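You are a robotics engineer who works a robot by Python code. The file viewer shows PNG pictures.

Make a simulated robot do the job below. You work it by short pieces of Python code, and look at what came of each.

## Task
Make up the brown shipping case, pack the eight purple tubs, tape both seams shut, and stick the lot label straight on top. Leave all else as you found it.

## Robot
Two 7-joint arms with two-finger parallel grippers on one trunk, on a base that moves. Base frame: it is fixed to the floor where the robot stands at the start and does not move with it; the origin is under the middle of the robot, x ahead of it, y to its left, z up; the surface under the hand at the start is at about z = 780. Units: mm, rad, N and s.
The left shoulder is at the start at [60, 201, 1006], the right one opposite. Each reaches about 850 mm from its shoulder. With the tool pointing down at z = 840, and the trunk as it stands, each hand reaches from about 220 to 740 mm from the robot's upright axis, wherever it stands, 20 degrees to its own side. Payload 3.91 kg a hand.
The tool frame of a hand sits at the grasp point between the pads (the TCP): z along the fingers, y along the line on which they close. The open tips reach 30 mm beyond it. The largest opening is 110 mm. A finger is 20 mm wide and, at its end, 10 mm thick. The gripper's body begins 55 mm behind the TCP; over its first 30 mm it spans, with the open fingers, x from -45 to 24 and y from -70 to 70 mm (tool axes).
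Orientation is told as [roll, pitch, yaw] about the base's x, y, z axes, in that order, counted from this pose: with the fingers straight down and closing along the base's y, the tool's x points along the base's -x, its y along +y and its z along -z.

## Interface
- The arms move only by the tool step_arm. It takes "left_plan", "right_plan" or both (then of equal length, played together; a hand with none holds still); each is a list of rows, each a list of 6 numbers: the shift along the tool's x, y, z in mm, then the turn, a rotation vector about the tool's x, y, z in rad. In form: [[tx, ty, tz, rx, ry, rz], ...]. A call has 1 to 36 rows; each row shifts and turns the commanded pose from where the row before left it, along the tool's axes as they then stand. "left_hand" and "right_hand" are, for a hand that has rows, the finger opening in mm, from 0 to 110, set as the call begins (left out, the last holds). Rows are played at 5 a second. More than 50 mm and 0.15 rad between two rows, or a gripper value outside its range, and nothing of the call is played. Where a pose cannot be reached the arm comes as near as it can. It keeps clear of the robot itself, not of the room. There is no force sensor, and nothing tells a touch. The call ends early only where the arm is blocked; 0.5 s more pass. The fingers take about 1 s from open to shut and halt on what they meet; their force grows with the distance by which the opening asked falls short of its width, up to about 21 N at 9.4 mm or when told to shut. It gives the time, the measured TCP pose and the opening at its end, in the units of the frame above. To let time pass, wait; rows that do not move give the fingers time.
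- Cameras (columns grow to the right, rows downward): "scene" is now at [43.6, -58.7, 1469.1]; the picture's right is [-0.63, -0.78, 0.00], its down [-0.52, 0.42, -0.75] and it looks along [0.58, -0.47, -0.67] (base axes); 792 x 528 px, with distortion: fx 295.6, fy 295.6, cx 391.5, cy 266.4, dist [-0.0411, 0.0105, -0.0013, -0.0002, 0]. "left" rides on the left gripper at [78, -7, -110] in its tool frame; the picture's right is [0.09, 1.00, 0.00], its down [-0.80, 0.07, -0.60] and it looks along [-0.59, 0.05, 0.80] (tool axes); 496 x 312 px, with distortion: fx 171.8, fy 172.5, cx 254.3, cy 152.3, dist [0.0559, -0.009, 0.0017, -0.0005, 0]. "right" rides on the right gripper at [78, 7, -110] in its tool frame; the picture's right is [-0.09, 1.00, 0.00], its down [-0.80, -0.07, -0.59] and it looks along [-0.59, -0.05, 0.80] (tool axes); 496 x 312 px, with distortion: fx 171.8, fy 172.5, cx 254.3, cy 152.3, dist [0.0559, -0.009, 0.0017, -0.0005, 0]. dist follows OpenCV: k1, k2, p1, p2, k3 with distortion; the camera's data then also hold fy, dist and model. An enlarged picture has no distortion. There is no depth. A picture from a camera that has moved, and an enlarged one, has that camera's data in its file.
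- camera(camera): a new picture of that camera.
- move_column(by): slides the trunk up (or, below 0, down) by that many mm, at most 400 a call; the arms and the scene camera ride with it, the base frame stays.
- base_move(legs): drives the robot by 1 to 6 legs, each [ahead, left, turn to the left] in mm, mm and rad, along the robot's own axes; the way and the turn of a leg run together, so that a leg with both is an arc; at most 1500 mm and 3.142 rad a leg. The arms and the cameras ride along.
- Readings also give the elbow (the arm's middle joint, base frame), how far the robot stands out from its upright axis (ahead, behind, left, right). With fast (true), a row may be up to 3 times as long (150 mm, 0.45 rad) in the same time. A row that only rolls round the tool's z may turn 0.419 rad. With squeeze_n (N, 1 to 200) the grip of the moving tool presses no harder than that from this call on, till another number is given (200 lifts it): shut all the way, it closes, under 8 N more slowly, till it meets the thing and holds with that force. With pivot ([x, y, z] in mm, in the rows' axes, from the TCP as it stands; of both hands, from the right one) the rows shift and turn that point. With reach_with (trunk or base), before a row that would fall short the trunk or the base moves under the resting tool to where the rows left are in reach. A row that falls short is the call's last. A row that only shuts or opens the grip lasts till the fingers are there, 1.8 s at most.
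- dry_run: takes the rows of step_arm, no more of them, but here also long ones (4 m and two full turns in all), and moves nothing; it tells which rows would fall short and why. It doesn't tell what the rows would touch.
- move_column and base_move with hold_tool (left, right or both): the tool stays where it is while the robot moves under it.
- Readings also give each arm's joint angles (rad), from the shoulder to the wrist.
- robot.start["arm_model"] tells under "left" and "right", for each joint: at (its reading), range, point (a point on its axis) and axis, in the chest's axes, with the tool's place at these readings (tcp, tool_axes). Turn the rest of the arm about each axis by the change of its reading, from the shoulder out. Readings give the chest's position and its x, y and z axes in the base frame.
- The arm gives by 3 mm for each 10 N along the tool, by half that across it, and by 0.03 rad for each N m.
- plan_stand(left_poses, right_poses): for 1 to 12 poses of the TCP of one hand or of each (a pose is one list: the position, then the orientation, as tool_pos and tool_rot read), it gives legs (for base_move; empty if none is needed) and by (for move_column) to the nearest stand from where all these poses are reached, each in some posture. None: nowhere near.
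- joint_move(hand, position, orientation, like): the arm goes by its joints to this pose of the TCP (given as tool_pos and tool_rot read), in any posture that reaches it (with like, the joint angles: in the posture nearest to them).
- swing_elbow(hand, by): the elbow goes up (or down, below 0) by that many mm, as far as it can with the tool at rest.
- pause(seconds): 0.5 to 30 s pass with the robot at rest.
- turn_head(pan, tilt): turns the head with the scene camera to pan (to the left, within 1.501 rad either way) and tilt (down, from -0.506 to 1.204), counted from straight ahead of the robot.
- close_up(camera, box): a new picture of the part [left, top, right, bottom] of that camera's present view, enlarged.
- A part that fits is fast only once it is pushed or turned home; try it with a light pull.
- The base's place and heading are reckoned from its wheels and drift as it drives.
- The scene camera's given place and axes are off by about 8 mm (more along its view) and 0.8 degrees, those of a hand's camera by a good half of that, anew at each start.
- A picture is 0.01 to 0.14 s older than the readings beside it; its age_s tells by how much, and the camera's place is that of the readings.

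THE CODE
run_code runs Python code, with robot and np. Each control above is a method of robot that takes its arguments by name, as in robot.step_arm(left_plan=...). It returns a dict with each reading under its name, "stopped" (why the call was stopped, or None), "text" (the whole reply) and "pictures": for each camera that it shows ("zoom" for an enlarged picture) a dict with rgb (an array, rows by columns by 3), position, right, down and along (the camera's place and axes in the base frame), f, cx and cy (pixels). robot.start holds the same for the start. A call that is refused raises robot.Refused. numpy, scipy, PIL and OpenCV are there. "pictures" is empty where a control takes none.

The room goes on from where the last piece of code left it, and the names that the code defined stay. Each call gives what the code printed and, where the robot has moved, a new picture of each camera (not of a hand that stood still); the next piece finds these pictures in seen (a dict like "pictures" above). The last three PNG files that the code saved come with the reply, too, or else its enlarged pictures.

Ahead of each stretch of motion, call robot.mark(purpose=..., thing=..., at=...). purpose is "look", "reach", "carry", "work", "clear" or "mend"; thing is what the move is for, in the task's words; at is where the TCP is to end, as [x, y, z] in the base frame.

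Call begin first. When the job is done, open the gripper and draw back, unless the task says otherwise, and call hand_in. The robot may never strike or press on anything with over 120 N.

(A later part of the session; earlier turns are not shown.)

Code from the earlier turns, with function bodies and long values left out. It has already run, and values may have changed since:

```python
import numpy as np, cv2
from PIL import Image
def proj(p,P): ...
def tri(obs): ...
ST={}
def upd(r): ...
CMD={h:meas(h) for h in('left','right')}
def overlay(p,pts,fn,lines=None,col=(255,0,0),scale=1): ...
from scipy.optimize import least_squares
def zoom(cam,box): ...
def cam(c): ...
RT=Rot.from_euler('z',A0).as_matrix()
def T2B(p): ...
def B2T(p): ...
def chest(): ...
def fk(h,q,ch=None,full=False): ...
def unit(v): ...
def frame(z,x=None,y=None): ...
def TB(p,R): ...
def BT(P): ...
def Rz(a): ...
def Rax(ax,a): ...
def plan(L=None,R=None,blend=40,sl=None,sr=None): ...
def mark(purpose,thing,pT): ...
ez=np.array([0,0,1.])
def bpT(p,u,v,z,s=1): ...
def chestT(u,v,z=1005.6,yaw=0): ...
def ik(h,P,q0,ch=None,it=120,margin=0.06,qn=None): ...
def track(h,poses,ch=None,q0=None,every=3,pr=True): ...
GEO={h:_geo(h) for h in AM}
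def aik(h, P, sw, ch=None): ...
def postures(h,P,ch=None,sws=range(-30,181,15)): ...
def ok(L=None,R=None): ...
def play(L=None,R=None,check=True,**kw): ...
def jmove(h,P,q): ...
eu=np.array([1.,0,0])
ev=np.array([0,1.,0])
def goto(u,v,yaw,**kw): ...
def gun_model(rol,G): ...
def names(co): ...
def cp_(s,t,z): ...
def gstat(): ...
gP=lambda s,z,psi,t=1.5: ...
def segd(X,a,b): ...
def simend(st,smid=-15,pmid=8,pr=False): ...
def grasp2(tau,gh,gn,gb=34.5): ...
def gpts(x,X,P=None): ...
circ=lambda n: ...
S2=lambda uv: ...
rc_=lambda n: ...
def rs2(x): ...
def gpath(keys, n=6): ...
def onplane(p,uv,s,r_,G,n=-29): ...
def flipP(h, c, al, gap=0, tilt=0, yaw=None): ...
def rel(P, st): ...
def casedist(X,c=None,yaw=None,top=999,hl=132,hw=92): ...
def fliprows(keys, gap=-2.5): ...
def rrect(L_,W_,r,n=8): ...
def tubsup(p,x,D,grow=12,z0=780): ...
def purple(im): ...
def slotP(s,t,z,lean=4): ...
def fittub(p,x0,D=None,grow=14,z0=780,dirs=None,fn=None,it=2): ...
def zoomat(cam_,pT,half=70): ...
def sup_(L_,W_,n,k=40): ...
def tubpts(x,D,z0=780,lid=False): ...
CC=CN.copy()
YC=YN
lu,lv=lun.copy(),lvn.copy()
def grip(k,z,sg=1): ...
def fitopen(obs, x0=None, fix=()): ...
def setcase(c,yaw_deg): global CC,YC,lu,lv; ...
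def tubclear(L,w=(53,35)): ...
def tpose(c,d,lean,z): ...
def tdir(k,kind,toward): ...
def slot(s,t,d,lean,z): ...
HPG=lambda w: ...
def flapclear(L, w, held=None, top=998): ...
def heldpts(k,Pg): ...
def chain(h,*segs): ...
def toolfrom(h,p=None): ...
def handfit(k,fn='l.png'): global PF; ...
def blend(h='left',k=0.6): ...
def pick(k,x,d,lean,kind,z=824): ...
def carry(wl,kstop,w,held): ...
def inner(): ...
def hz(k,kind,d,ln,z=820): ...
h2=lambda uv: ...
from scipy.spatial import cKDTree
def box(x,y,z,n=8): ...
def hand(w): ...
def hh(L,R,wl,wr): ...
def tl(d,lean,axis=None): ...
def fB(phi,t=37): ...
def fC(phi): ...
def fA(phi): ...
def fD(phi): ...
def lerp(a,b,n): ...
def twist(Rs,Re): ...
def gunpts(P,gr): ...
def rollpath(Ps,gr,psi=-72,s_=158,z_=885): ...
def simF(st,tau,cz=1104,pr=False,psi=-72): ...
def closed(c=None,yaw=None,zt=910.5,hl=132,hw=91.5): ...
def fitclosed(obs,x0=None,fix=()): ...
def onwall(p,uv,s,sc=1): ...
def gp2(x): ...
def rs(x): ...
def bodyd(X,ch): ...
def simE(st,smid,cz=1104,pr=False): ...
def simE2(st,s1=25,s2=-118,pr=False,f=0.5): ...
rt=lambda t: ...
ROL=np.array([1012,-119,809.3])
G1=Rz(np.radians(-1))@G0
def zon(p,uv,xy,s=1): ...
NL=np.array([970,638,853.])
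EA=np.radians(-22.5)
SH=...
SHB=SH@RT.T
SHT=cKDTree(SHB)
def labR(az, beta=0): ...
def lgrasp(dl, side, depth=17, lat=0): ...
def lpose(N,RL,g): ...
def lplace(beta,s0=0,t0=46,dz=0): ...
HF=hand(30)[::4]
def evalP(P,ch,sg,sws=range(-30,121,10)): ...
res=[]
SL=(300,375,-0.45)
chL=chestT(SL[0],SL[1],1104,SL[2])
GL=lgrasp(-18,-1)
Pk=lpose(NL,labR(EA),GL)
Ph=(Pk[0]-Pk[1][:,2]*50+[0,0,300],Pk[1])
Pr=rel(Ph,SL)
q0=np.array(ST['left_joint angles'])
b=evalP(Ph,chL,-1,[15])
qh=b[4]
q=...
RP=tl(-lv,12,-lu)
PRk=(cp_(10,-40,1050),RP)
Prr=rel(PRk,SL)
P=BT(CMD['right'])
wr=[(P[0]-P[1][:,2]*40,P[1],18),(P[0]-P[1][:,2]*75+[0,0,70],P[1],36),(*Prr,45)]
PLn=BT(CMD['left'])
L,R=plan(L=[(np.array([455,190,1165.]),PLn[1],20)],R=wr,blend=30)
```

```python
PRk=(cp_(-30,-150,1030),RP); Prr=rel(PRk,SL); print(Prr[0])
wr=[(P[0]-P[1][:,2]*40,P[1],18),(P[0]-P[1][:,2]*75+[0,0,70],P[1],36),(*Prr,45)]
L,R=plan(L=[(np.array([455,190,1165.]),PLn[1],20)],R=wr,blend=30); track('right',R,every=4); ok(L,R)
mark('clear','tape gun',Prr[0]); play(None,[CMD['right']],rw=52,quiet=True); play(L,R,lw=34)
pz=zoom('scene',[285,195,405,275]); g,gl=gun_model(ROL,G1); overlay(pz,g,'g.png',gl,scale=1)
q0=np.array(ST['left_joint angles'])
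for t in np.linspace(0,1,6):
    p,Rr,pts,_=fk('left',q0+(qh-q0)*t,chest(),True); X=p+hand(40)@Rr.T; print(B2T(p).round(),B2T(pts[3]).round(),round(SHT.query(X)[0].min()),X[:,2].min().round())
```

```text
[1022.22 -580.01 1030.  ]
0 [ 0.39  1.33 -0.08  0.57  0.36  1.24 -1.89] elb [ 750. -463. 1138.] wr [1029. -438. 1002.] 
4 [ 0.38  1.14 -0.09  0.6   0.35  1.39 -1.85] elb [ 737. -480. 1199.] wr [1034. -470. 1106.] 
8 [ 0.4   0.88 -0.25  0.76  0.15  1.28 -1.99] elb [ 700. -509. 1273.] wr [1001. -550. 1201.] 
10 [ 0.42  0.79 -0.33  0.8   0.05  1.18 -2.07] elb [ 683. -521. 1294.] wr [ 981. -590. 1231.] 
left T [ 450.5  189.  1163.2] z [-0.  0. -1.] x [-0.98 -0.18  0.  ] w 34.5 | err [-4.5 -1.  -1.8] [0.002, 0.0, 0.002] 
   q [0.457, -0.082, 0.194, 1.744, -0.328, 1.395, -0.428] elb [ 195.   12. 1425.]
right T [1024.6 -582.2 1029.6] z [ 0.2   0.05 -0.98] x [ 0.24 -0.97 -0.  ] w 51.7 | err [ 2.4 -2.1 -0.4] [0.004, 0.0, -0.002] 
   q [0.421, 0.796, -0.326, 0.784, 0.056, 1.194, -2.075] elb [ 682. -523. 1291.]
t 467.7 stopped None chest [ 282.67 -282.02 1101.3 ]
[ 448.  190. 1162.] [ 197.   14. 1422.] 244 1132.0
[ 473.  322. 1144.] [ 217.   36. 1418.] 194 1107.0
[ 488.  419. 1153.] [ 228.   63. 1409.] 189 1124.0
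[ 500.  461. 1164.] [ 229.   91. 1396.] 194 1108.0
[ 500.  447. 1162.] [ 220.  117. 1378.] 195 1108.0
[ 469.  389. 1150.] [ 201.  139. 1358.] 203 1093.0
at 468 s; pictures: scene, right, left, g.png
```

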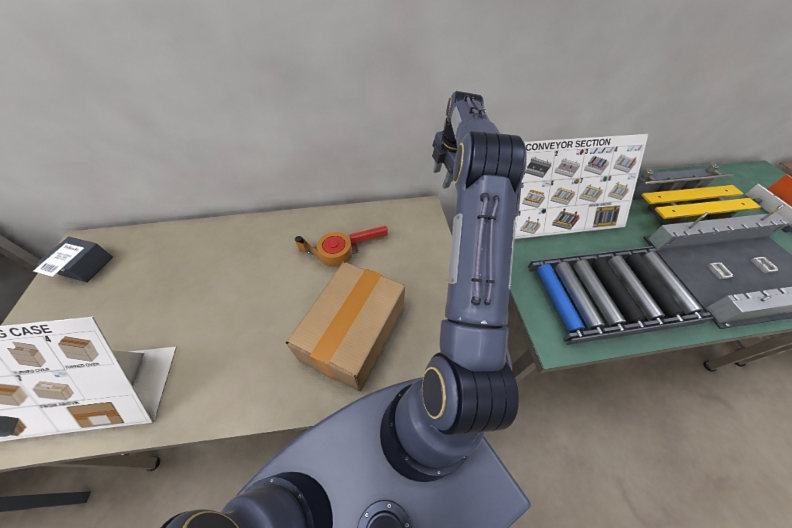

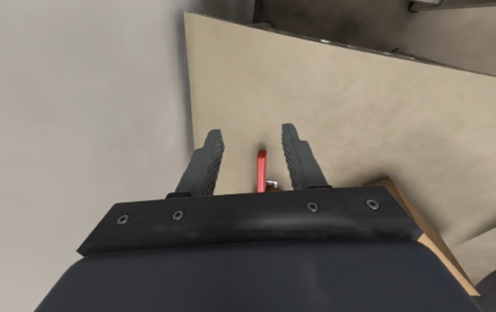

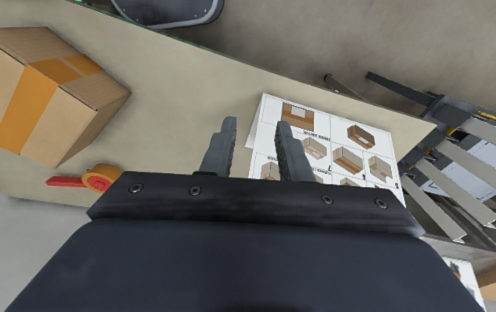

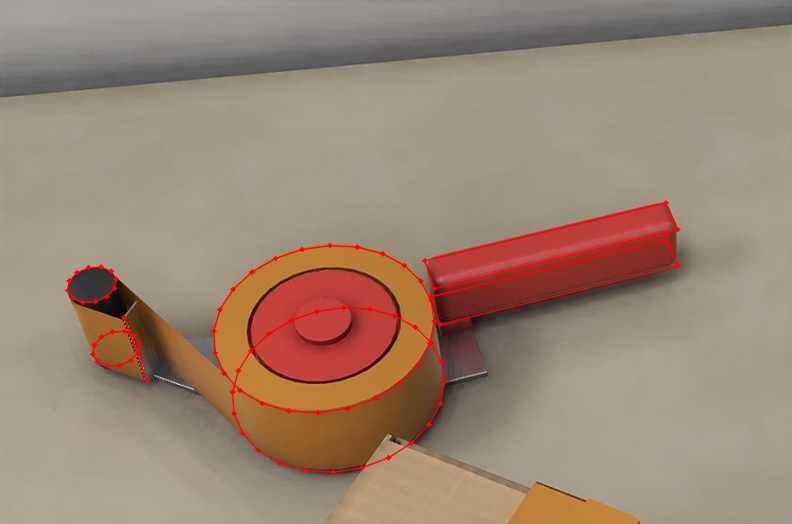

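```python
Pr=rel(Ph,SL); mark('reach','lot label',Pk[0]); jmove('left',TB(*Pr),qh)
r=goto(*SL); r=upd(robot.turn_head(pan=0.1,tilt=1.0))
```

```text
left T [ 468.8  389.  1152.6] z [0.99 0.13 0.  ] x [ 0.13 -0.99 -0.  ] w 34.5 | err [-0.4 -0.4 -0.4] [0.001, -0.0, -0.002] 
   q [1.304, 0.358, 0.225, 1.663, -1.618, -1.286, 2.368] elb [ 207.  138. 1364.]
t 471.8 stopped None chest [ 282.77 -281.99 1104.  ]
left T [ 916.7  713.3 1153.2] z [ 0.77 -0.63 -0.  ] x [-0.63 -0.77 -0.  ] w 34.5 | err [0.3 0.9 0.2] [0.002, 0.001, 0.001] 
   q [1.304, 0.356, 0.225, 1.663, -1.618, -1.286, 2.367] elb [ 554.  737. 1362.]
right T [ 582.2 -354.2 1029.3] z [ 0.17 -0.11 -0.98] x [-0.55 -0.83 -0.  ] w 51.7 | err [ 0.1 -1.8 -0.7] [0.003, -0.001, -0.002] 
   q [0.421, 0.796, -0.326, 0.789, 0.056, 1.187, -2.073] elb [ 392.  -64. 1292.]
t 475.7 stopped None chest [ 297.51  392.39 1104.2 ]
heading -0.43145002847860636
at 477 s; pictures: scene, right, left
```

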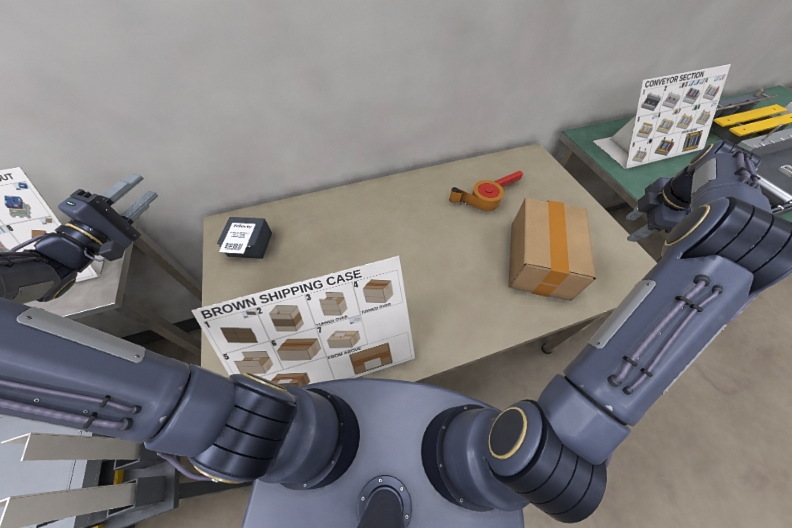

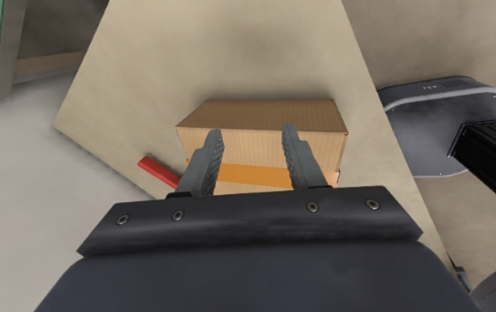

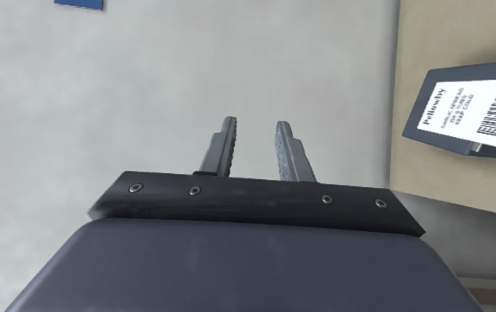

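```python
pL=zoom('scene',[205,208,285,266]); Image.fromarray(pL['rgb']).resize((1584,1048),Image.BICUBIC).save('a.png')
pH=zoom('left',[376,60,496,170]); Image.fromarray(pH['rgb']).resize((992,624),Image.BICUBIC).save('b.png')
pc=zoom('scene',[480,190,630,305]); X,ln=closed(zt=909); overlay(pc,X,'c.png',ln,scale=2)
ps=cam('scene'); print('sheet',bpT(ps,192,310,1030).round(),bpT(ps,400,256,1030).round(),bpT(ps,415,359,782).round())
for z in(600,750,900): print(z,[bpT(ps,*uv,z).round()[:2].tolist() for uv in((20,460),(135,487),(150,445))])
```

```text
sheet [ 693.  663. 1030.] [ 681.  232. 1030.] [522. 241. 782.]
600 [[657.0, 1348.0], [488.0, 1039.0], [580.0, 1009.0]]
750 [[607.0, 1196.0], [464.0, 935.0], [541.0, 909.0]]
900 [[556.0, 1043.0], [440.0, 831.0], [503.0, 810.0]]
at 477 s; pictures: a.png, b.png, c.png
```

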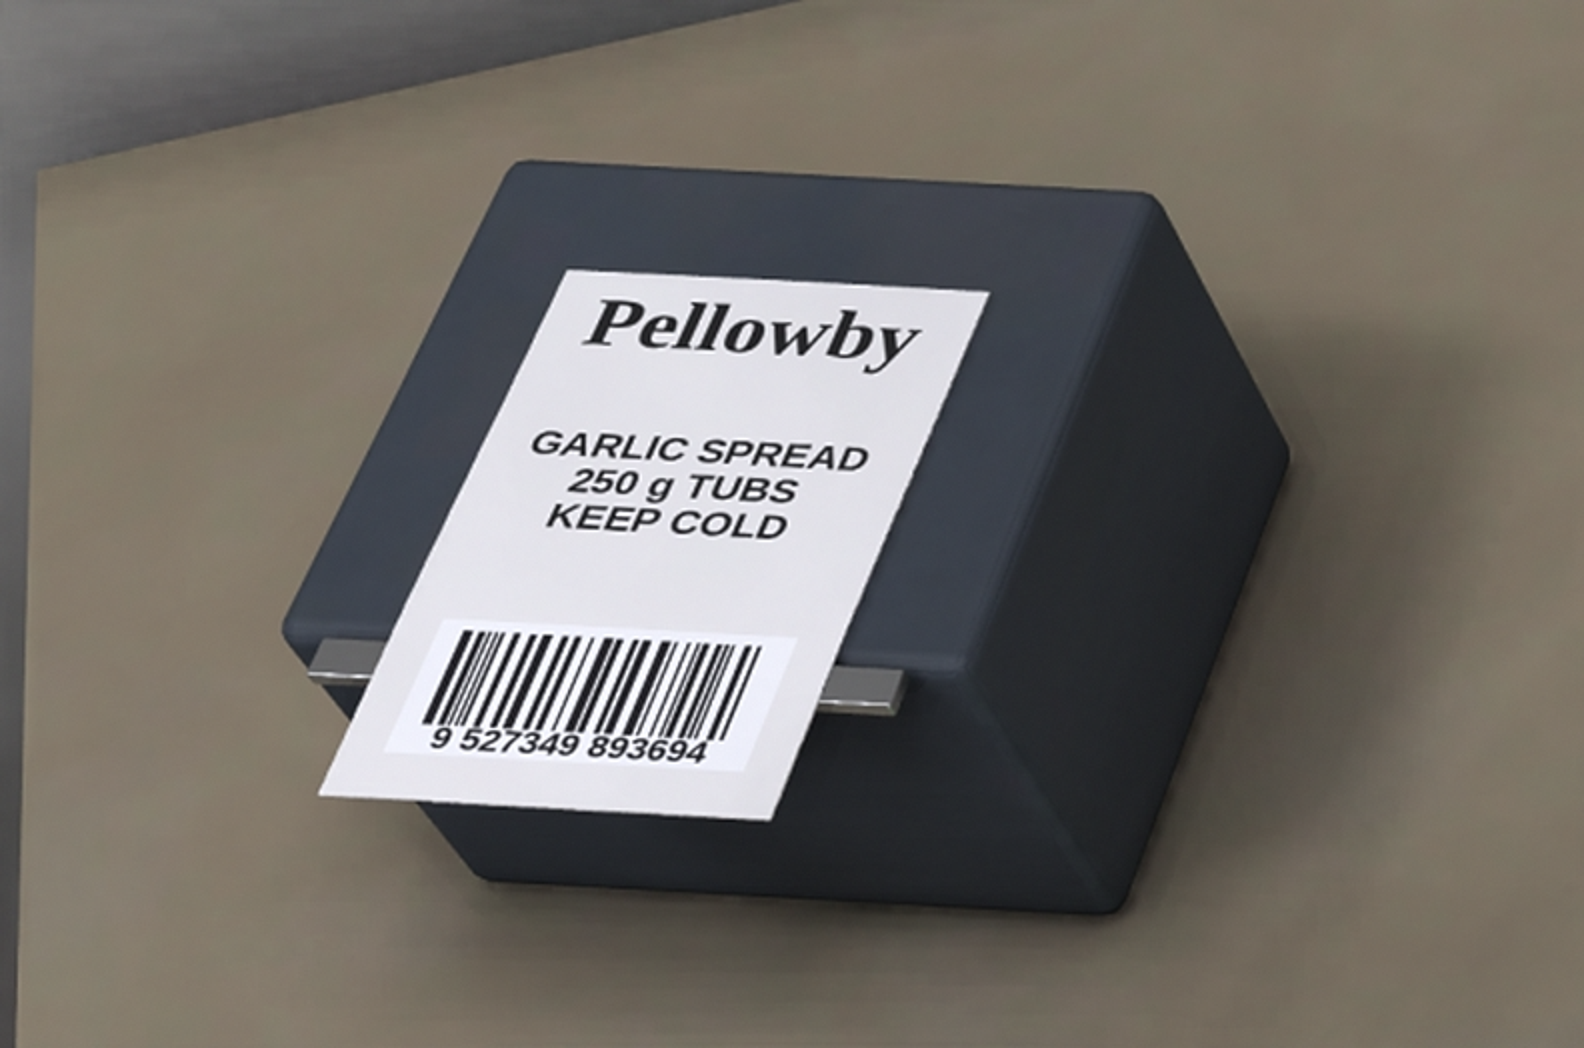

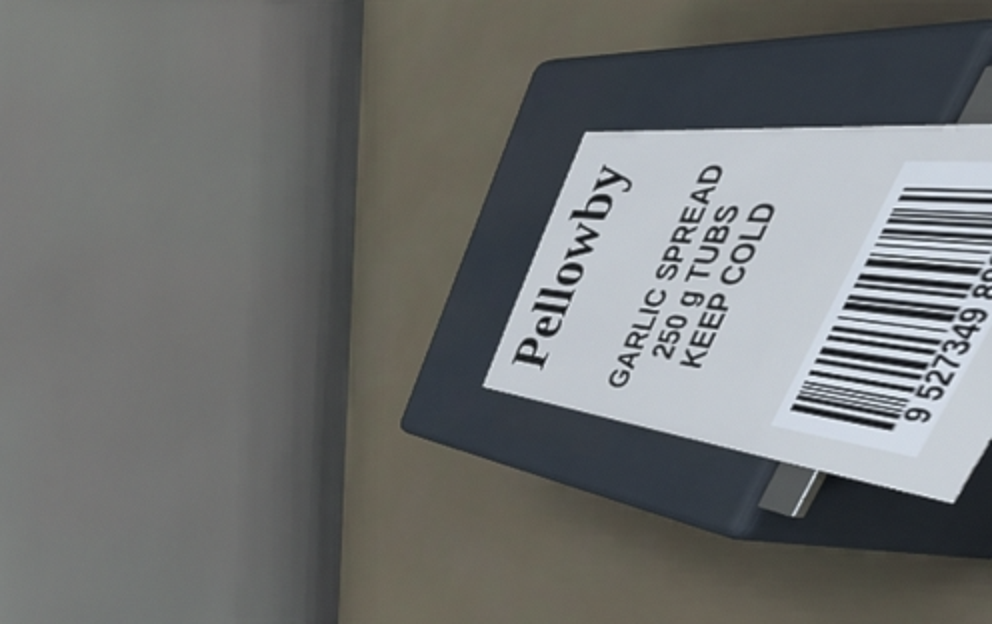

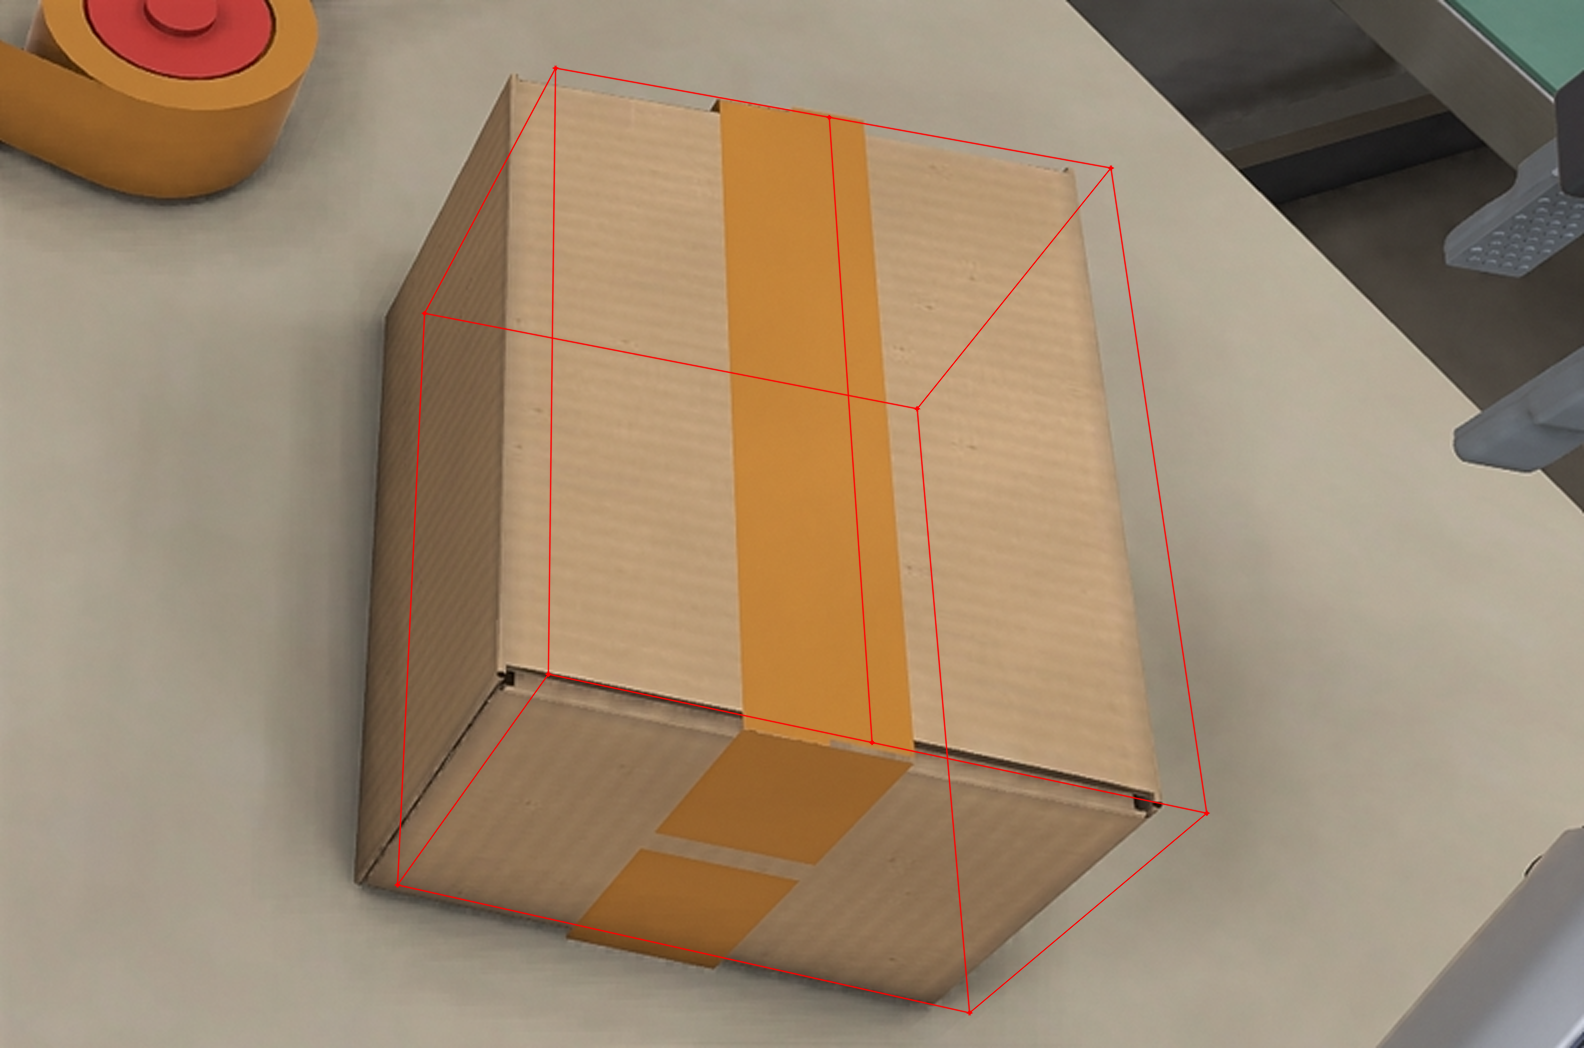

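```python
os_=[(pc,2,k,uv) for k,uv in dict(bnl=(359,881),bnr=(932,1003),bfl=(387,317),tnl=(500,675),tnr=(1161,804),tfl=(513,76),tfr=(1071,171)).items()]
xc=fitclosed(os_,fix=(4,),x0=[*CC,np.degrees(YC),908.5,1.5]); setcase(xc[:2],xc[2])
for nm,a,b in(('near left',(318,795),(954,502)),('far left',(567,270),(482,386)),('far right',(991,293),(584,132))):
    X,e=tri([(pL,*h2(a)),(pH,*h2(b))]); print(nm,B2T(X).round(1),np.round(e,1))
C=np.array([bpT(pL,*uv,853,2) for uv in[(318,795),(772,821),(991,293),(567,270)]]); e_=unit(C[2]+C[3]-C[0]-C[1]); n_=np.cross(ez,e_); NL=(C[0]+C[1])/2; EA=np.arctan2(e_[1],e_[0])
print(C.round(1),NL,np.degrees(EA),np.linalg.norm(C-np.roll(C,1,0),axis=1).round(1)); print([((bpT(pL,*uv,852,2)-NL)@e_).round(1) for uv in[(310,672),(893,704)]])
print(np.array([bpT(pH,*uv,853,2) for uv in[(954,502),(482,386),(584,132)]]).round(1))
```

```text
[[0.9, 0.6], [-0.4, 1.8], [0.5, -1.5], [2.3, -1.0], [-0.9, 2.0], [-0.0, -1.3], [-2.4, -0.2]] [ 684.5 -255.4  -34.   908.8    1.5]
near left [986.9 686.8 852.7] [0.2 0.2]
far left [1093.3  642.4  852.8] [0.1 0.1]
far right [1062.9  572.   853.6] [0.4 0.4]
[[ 987.   686.7  853. ]
 [ 957.   616.5  853. ]
 [1063.   572.2  853. ]
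 [1093.   642.4  853. ]] [971.98 651.59 853.  ] -22.69327274544714 [114.9  76.3 114.9  76.3]
[np.float64(25.8), np.float64(25.3)]
[[ 986.5  686.9  853. ]
 [1093.2  642.5  853. ]
 [1063.9  571.6  853. ]]
at 477 s; pictures: none, as the robot has not moved
```

```python
GL=lgrasp(-18,-1,16.5); Pk=lpose(NL,labR(EA),GL); blend('left',1.0)
pre=(Pk[0]-Pk[1][:,2]*36,Pk[1])
L,_=plan(L=[(pre[0]-Pk[1][:,2]*10+[0,0,45],Pk[1],42),(*pre,20)],blend=25); o=track('left',L,every=3)
print([round(min(segd(SHB,x[1][1],x[1][3])-60,segd(SHB,x[1][3],x[1][5])-50)) for x in o],[round(SHT.query(P_[0]+HF@P_[1].T)[0].min()) for P_ in L])
mark('reach','lot label',Pk[0]); play(L)
def labpts(N,RL): return (N+np.array([[0,38,0],[0,-38,0],[115,-38,0],[115,38,0]])@RL.T)@RT.T
LL=[(0,1),(1,2),(2,3),(3,0)]
pH=zoom('left',[160,40,360,166]); overlay(pH,labpts(NL,labR(EA)),'l.png',LL,scale=2); PF=toolfrom('left',pH); print(((T2B(Pk[0])-PF[0])@PF[1]).round(1))
```

```text
0 [ 1.3   0.44  0.22  1.67 -1.61 -1.28  2.27] elb [ 570.  751. 1343.] wr [ 761.  842. 1114.] 
3 [ 1.29  0.74  0.21  1.62 -1.61 -1.28  2.03] elb [ 614.  790. 1264.] wr [768. 834. 997.] 
6 [ 1.28  1.03  0.19  1.45 -1.63 -1.29  1.91] elb [ 645.  808. 1172.] wr [776. 827. 890.] 
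8 [ 1.26  1.14  0.18  1.36 -1.63 -1.29  1.89] elb [ 655.  807. 1138.] wr [782. 822. 853.] 
[161, 144, 132, 123, 117, 113, 111, 108, 102] [103, 84, 80, 81, 95, 93, 91, 90, 90]
left T [936.6 685.9 852.5] z [ 0.76 -0.65  0.01] x [-0.65 -0.76 -0.  ] w 34.5 | err [-0.6 -2.4 -0.5] [-0.001, -0.006, 0.002] 
   q [1.255, 1.133, 0.166, 1.365, -1.616, -1.304, 1.883] elb [ 656.  806. 1139.]
t 479.4 stopped None chest [ 299.14  392.52 1102.2 ]
[-0.4 -0.  36.3]
at 479 s; pictures: scene, left, l.png
```

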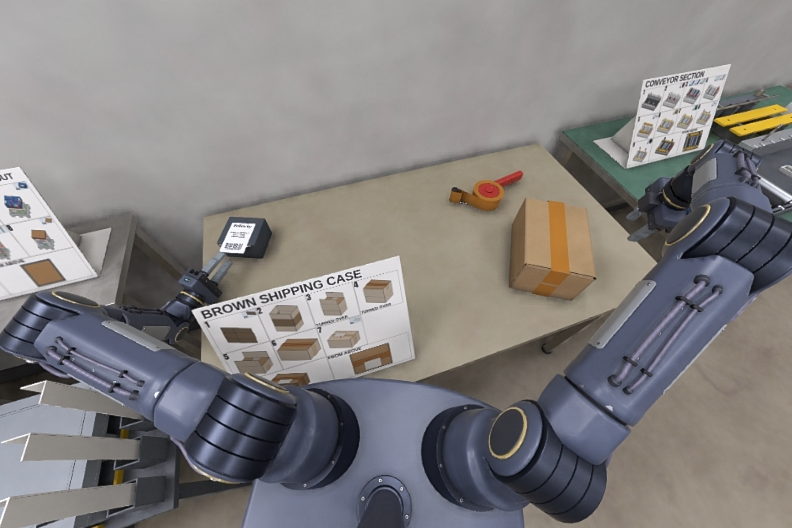

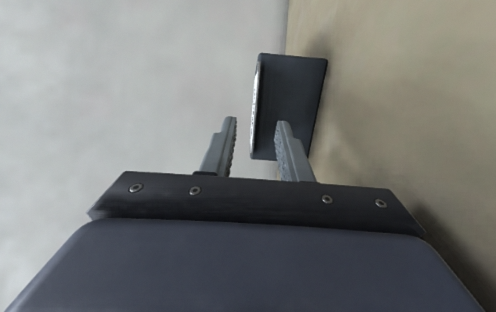

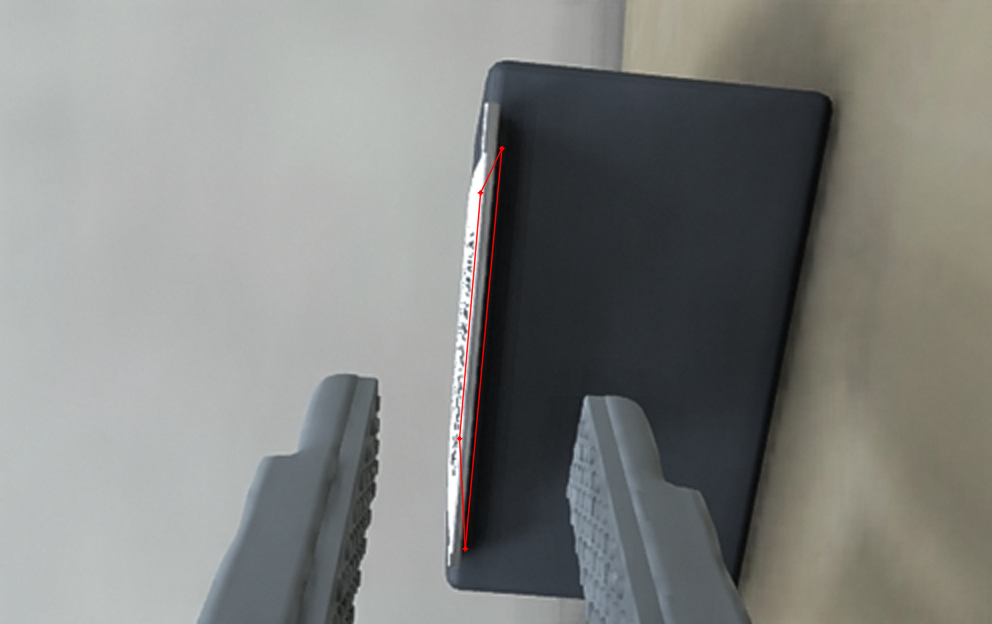

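```python
P=BT(CMD['left']); tgt=P[0]+Pk[1][:,2]*36.3+[0,0,2.5]
L,_=plan(L=[(P[0]+Pk[1][:,2]*24+[0,0,2.5],P[1],12),(tgt,P[1],6)],blend=4); play(L,quiet=True)
p1=zoom('left',[160,40,360,166]); play([CMD['left']],lw=0)
p2=zoom('left',[160,40,360,166]); Image.fromarray(np.hstack([p1['rgb'],p2['rgb']])).save('l.png')
pL2=zoom('scene',[195,208,285,286]); Image.fromarray(pL2['rgb']).save('s.png')
```

```text
left T [963.2 665.1 855.5] z [ 0.76 -0.65  0.  ] x [-0.65 -0.76 -0.  ] w 0.3 | err [-1.5  0.5  0. ] [-0.002, -0.002, 0.003] 
   q [1.203, 1.148, 0.202, 1.339, -1.587, -1.236, 1.887] elb [ 667.  794. 1137.]
t 482.4 stopped None chest [ 299.07  392.4  1102.6 ]
at 482 s; pictures: scene, left, l.png, s.png
```

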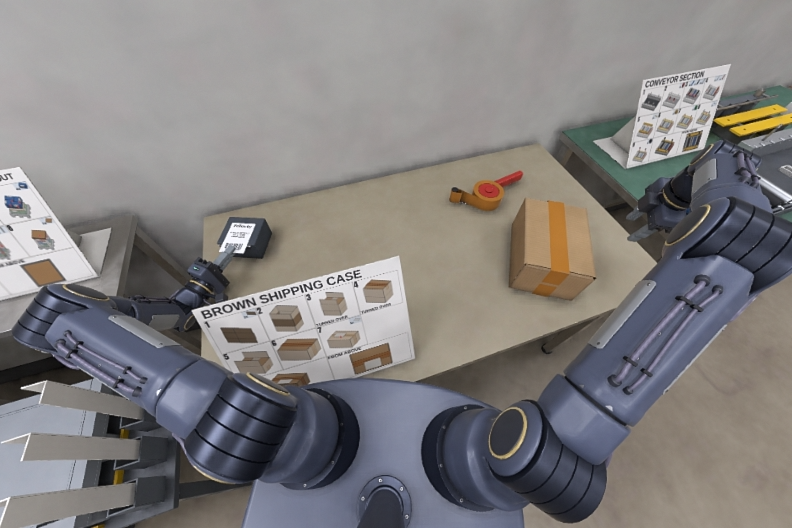

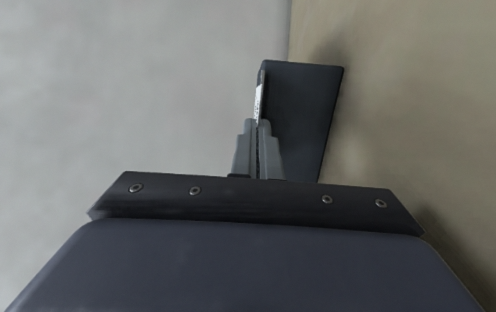

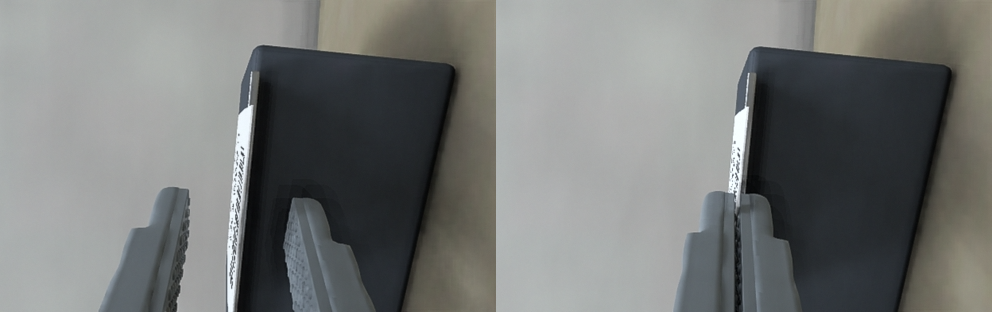

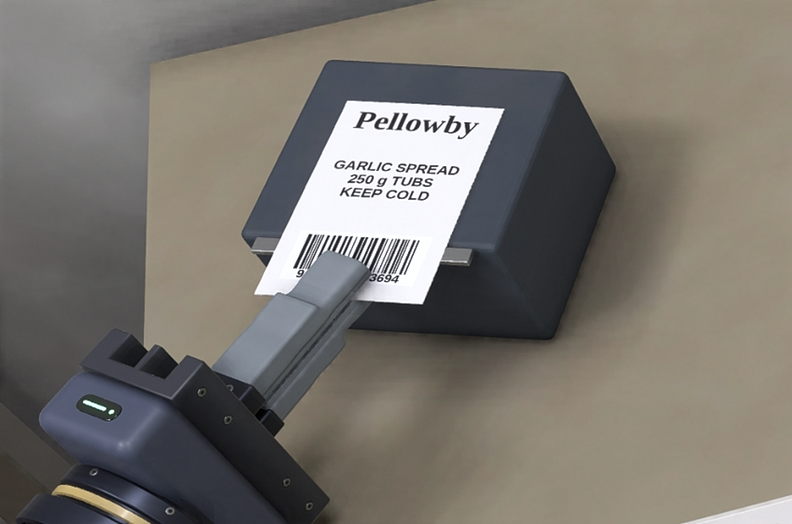

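```python
P=BT(CMD['left']); e_=labR(EA)[:,0]
L,_=plan(L=[(P[0]-e_*6+[0,0,4],P[1],3),(P[0]-e_*14+[0,0,40],P[1],12)],blend=3); mark('carry','lot label',cp_(-70,55,960)); play(L)
p2=zoom('left',[160,40,360,166]); Image.fromarray(p2['rgb']).resize((992,624),Image.BICUBIC).save('l.png')
pL2=zoom('scene',[190,200,285,280]); Image.fromarray(pL2['rgb']).resize((1584,1048),Image.BICUBIC).save('s.png')
```

```text
left T [950.6 667.9 897.3] z [ 0.76 -0.65  0.  ] x [-0.65 -0.76  0.  ] w 0.3 | err [-1.2 -2.1  1.8] [-0.002, 0.0, 0.003] 
   q [1.222, 1.019, 0.202, 1.464, -1.578, -1.243, 1.894] elb [ 655.  798. 1180.]
t 484.0 stopped None chest [ 298.97  392.38 1102.6 ]
at 484 s; pictures: scene, left, l.png, s.png
```

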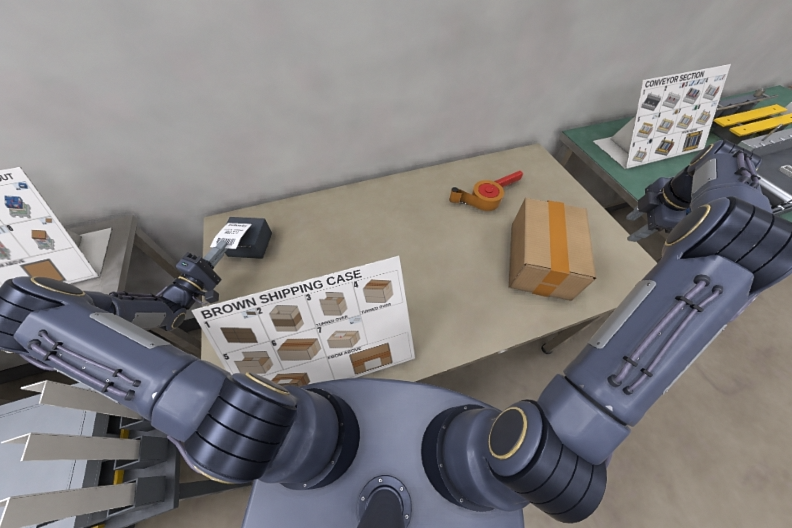

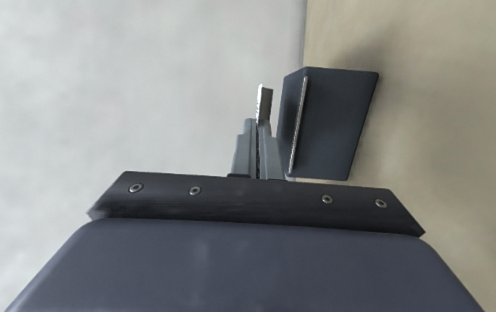

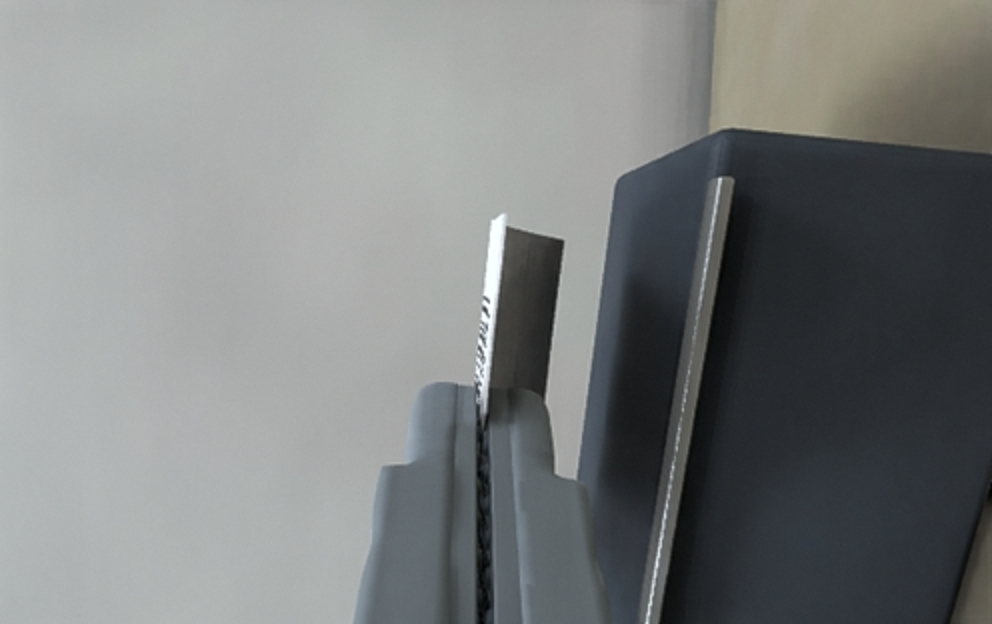

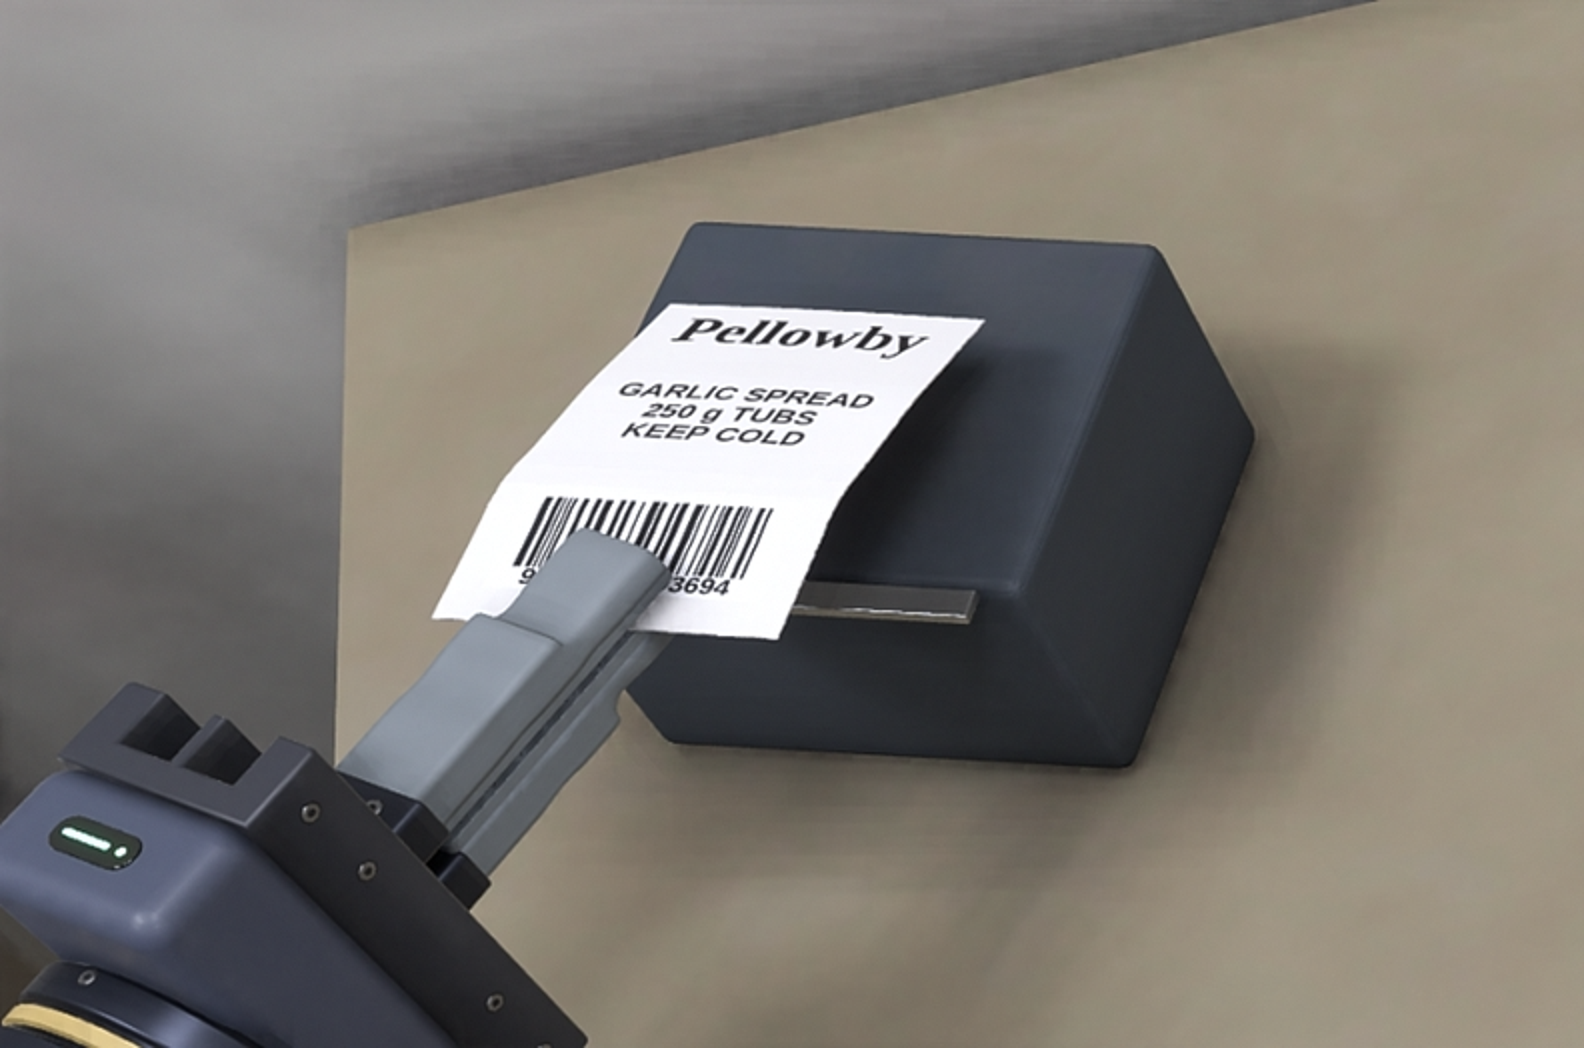

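```python
PF=toolfrom('left',p2); PT=BT(PF)
def labshape(N,RL,a1,a2,j=(38.3,76.6)):
    d=lambda a:np.array([np.cos(np.radians(a)),0,-np.sin(np.radians(a))]); q=[np.zeros(3),d(0)*j[0]]; q+=[q[1]+d(a1)*(j[1]-j[0])]; q+=[q[2]+d(a2)*(115-j[1])]
    return np.array([N+RL@(x+[0,s*38.1,0]) for s in(1,-1) for x in q])   # left edge 0..3, right edge 4..7
LN=[(0,1),(1,2),(2,3),(4,5),(5,6),(6,7),(0,4),(3,7)]
def linhand(P,g): RL=P[1]@g[1].T; return P[0]-RL@g[0],RL
ob=[(pL2,0,(432,617)),(pL2,4,(779,639)),(pL2,3,(670,304)),(pL2,7,(986,320)),(p2,4,(505,213)),(p2,7,(564,240))]
def rs(x):
    N,RL=linhand(PT,lgrasp(x[0],-1,x[1],x[2])); X=labshape(N,RL,x[3],x[4])@RT.T
    return np.r_[np.concatenate([proj(p,X[k])[0]-h2(uv)+(x[5:7] if p is pL2 else 0) for p,k,uv in ob]),(x[4]-1.35*x[3])*0.5,x[5:7]*0.5]
so=least_squares(rs,[-18,16.5,0,15,22,0,0]); print(so.x.round(1),so.fun.round(1)); XL=so.x; GL=lgrasp(XL[0],-1,XL[1],XL[2])
def lplace2(beta,a1,a2,s_far=57.5,t0=46,dz=0):
    RL=labR(YC,beta); X=labshape(np.zeros(3),RL,a1,a2); far=(X[3]+X[7])/2; return cp_(s_far,t0,911+dz)-far,RL
Phv=lpose(*lplace2(15,XL[3],XL[4],dz=25),GL); P=BT(CMD['left']); print(Phv[0])
wl=[(P[0]+[-5,-15,200],P[1],36),(np.array([900,330,1130.]),P[1],45),(np.array([730,-40,1085.]),Phv[1],45),(Phv[0]+[0,0,30],Phv[1],36),(*Phv,18)]
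L,_=plan(L=wl,blend=80); o=track('left',L,every=3); ok(L)
print([round(min(segd(SHB,x[1][1],x[1][3])-60,segd(SHB,x[1][3],x[1][5])-50)) for x in o],[round(SHT.query(P_[0]+HF@P_[1].T)[0].min()) for P_ in L],hh(L,[CMD['right']],0,52)[-6:])
pr_=fk('right',np.array(ST['right_joint angles']),chest(),True)[2]; AR=np.vstack([np.linspace(pr_[1],pr_[3],12),np.linspace(pr_[3],pr_[5],12)])
print([round(min(segd(AR,x[1][1],x[1][3]),segd(AR,x[1][3],x[1][5]))) for x in o[-6:]])
```

```text
[-17.7  15.7  -1.6  14.7  20.    1.8   2.2] [-0.5  1.1 -0.6 -0.9  0.2 -0.3  0.4 -0.5  0.6 -0.3  0.6  0.1  0.1  0.9  1.1]
[ 667.41 -179.33  990.22]
0 [ 1.22  0.92  0.21  1.53 -1.57 -1.23  1.92] elb [ 650.  792. 1207.] wr [795. 801. 931.] 
3 [ 1.2   0.64  0.25  1.68 -1.54 -1.18  2.05] elb [ 616.  767. 1292.] wr [ 793.  792. 1036.] 
6 [ 1.09  0.42  0.34  1.91 -1.35 -1.03  1.99] elb [ 587.  726. 1350.] wr [ 779.  704. 1105.] 
9 [ 0.85  0.42  0.47  2.1  -0.9  -0.88  1.61] elb [ 603.  698. 1358.] wr [ 760.  574. 1118.] 
12 [ 0.48  0.53  0.51  2.13 -0.34 -0.87  1.17] elb [ 646.  647. 1350.] wr [ 734.  446. 1128.] 
15 [ 0.12  0.68  0.51  2.06  0.07 -0.9   0.91] elb [ 677.  567. 1340.] wr [ 691.  334. 1133.] 
18 [-0.18  0.88  0.51  1.85  0.36 -0.9   0.73] elb [ 682.  470. 1320.] wr [ 647.  222. 1134.] 
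21 [-0.43  1.12  0.5   1.51  0.58 -0.84  0.57] elb [ 659.  375. 1285.] wr [ 606.  111. 1128.] 
24 [-0.61  1.38  0.48  1.14  0.66 -0.82  0.47] elb [ 618.  296. 1228.] wr [ 565.   21. 1091.] 
27 [-0.7   1.58  0.47  0.89  0.66 -0.78  0.45] elb [ 587.  257. 1173.] wr [ 546.  -22. 1041.] 
[97, 98, 100, 105, 105, 92, 72, 61, 61, 62, 63, 61, 59, 57, 54, 53, 54, 56, 59, 73, 93, 107, 114, 118, 120, 120, 113, 105] [85, 83, 81, 79, 80, 86, 67, 56, 58, 59, 61, 61, 63, 66, 67, 61, 48, 52, 63, 72, 94, 119, 144, 172, 199, 228, 238, 234] [222, 194, 164, 135, 125, 127]
[270, 259, 251, 244, 247, 253]
at 484 s; pictures: scene
```

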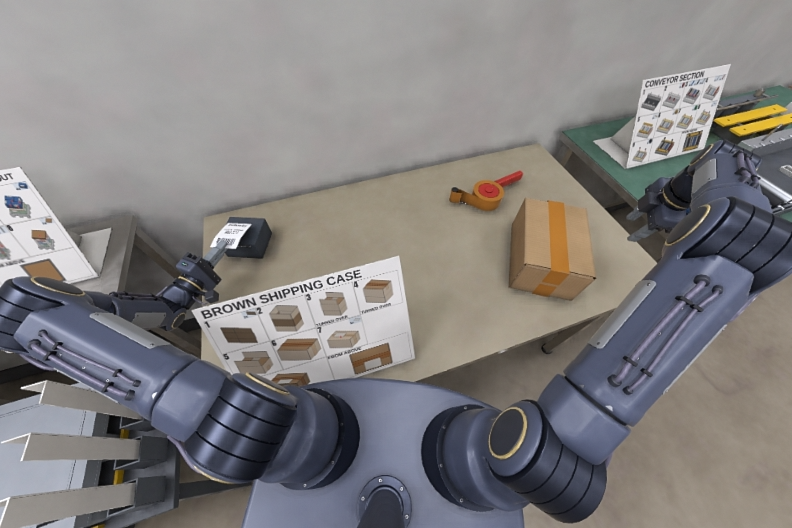

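```python
wl=[(P[0]+[-5,-10,225],P[1],36),(np.array([900,330,1155.]),P[1],44),(np.array([730,-40,1105.]),Phv[1],44),(Phv[0]+[0,0,30],Phv[1],34),(*Phv,16)]
RP=tl(-lv,10,-lu); Pw=(cp_(62,0,1030),RP)
L,_=plan(L=wl,blend=80); _,R=plan(R=[(*Pw,24)]); R=[CMD['right']]*(len(L)-len(R)-3)+R; print(len(L),min(hh(L,R,0,52))); o=track('right',R[-1:]); 
play(L,R,rw=0)
N,RL=linhand(BT(toolfrom('left')),GL); XS=labshape(N,RL,XL[3],XL[4])@RT.T; X,ln=closed(zt=910); A=np.vstack([X,XS]); ll=ln+[(a+10,b+10) for a,b in LN]
pr=zoom('right',[90,0,430,215]); overlay(pr,A,'r.png',ll,scale=3)
pl=zoom('left',[150,20,430,196]); overlay(pl,A,'l.png',ll,scale=2)
pc=zoom('scene',[470,170,620,305]); overlay(pc,A,'c.png',ll,scale=1)
```

```text
30 58
0 [ 0.25  1.15 -0.34  0.24  0.02  1.48 -1.78] elb [ 490.  -46. 1208.] wr [ 706. -270. 1232.] 
left T [ 669.5 -180.4  990.2] z [ 0.59 -0.77 -0.25] x [-0.78 -0.63  0.08] w 0.3 | err [ 2.1 -1.  -0. ] [0.003, 0.001, 0.001] 
   q [-0.712, 1.569, 0.419, 0.89, 0.689, -0.761, 0.487] elb [ 578.  256. 1180.]
right T [ 736.6 -293.9 1028.6] z [ 0.15 -0.09 -0.98] x [-0.56 -0.83 -0.01] w 0.2 | err [ 0.7 -3.9 -1.4] [0.004, -0.006, 0.001] 
   q [0.255, 1.157, -0.326, 0.215, 0.017, 1.485, -1.784] elb [ 488.  -51. 1205.]
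t 491.3 stopped None chest [ 299.13  390.66 1105.7 ]
at 491 s; pictures: scene, right, left, r.png, l.png, c.png
```

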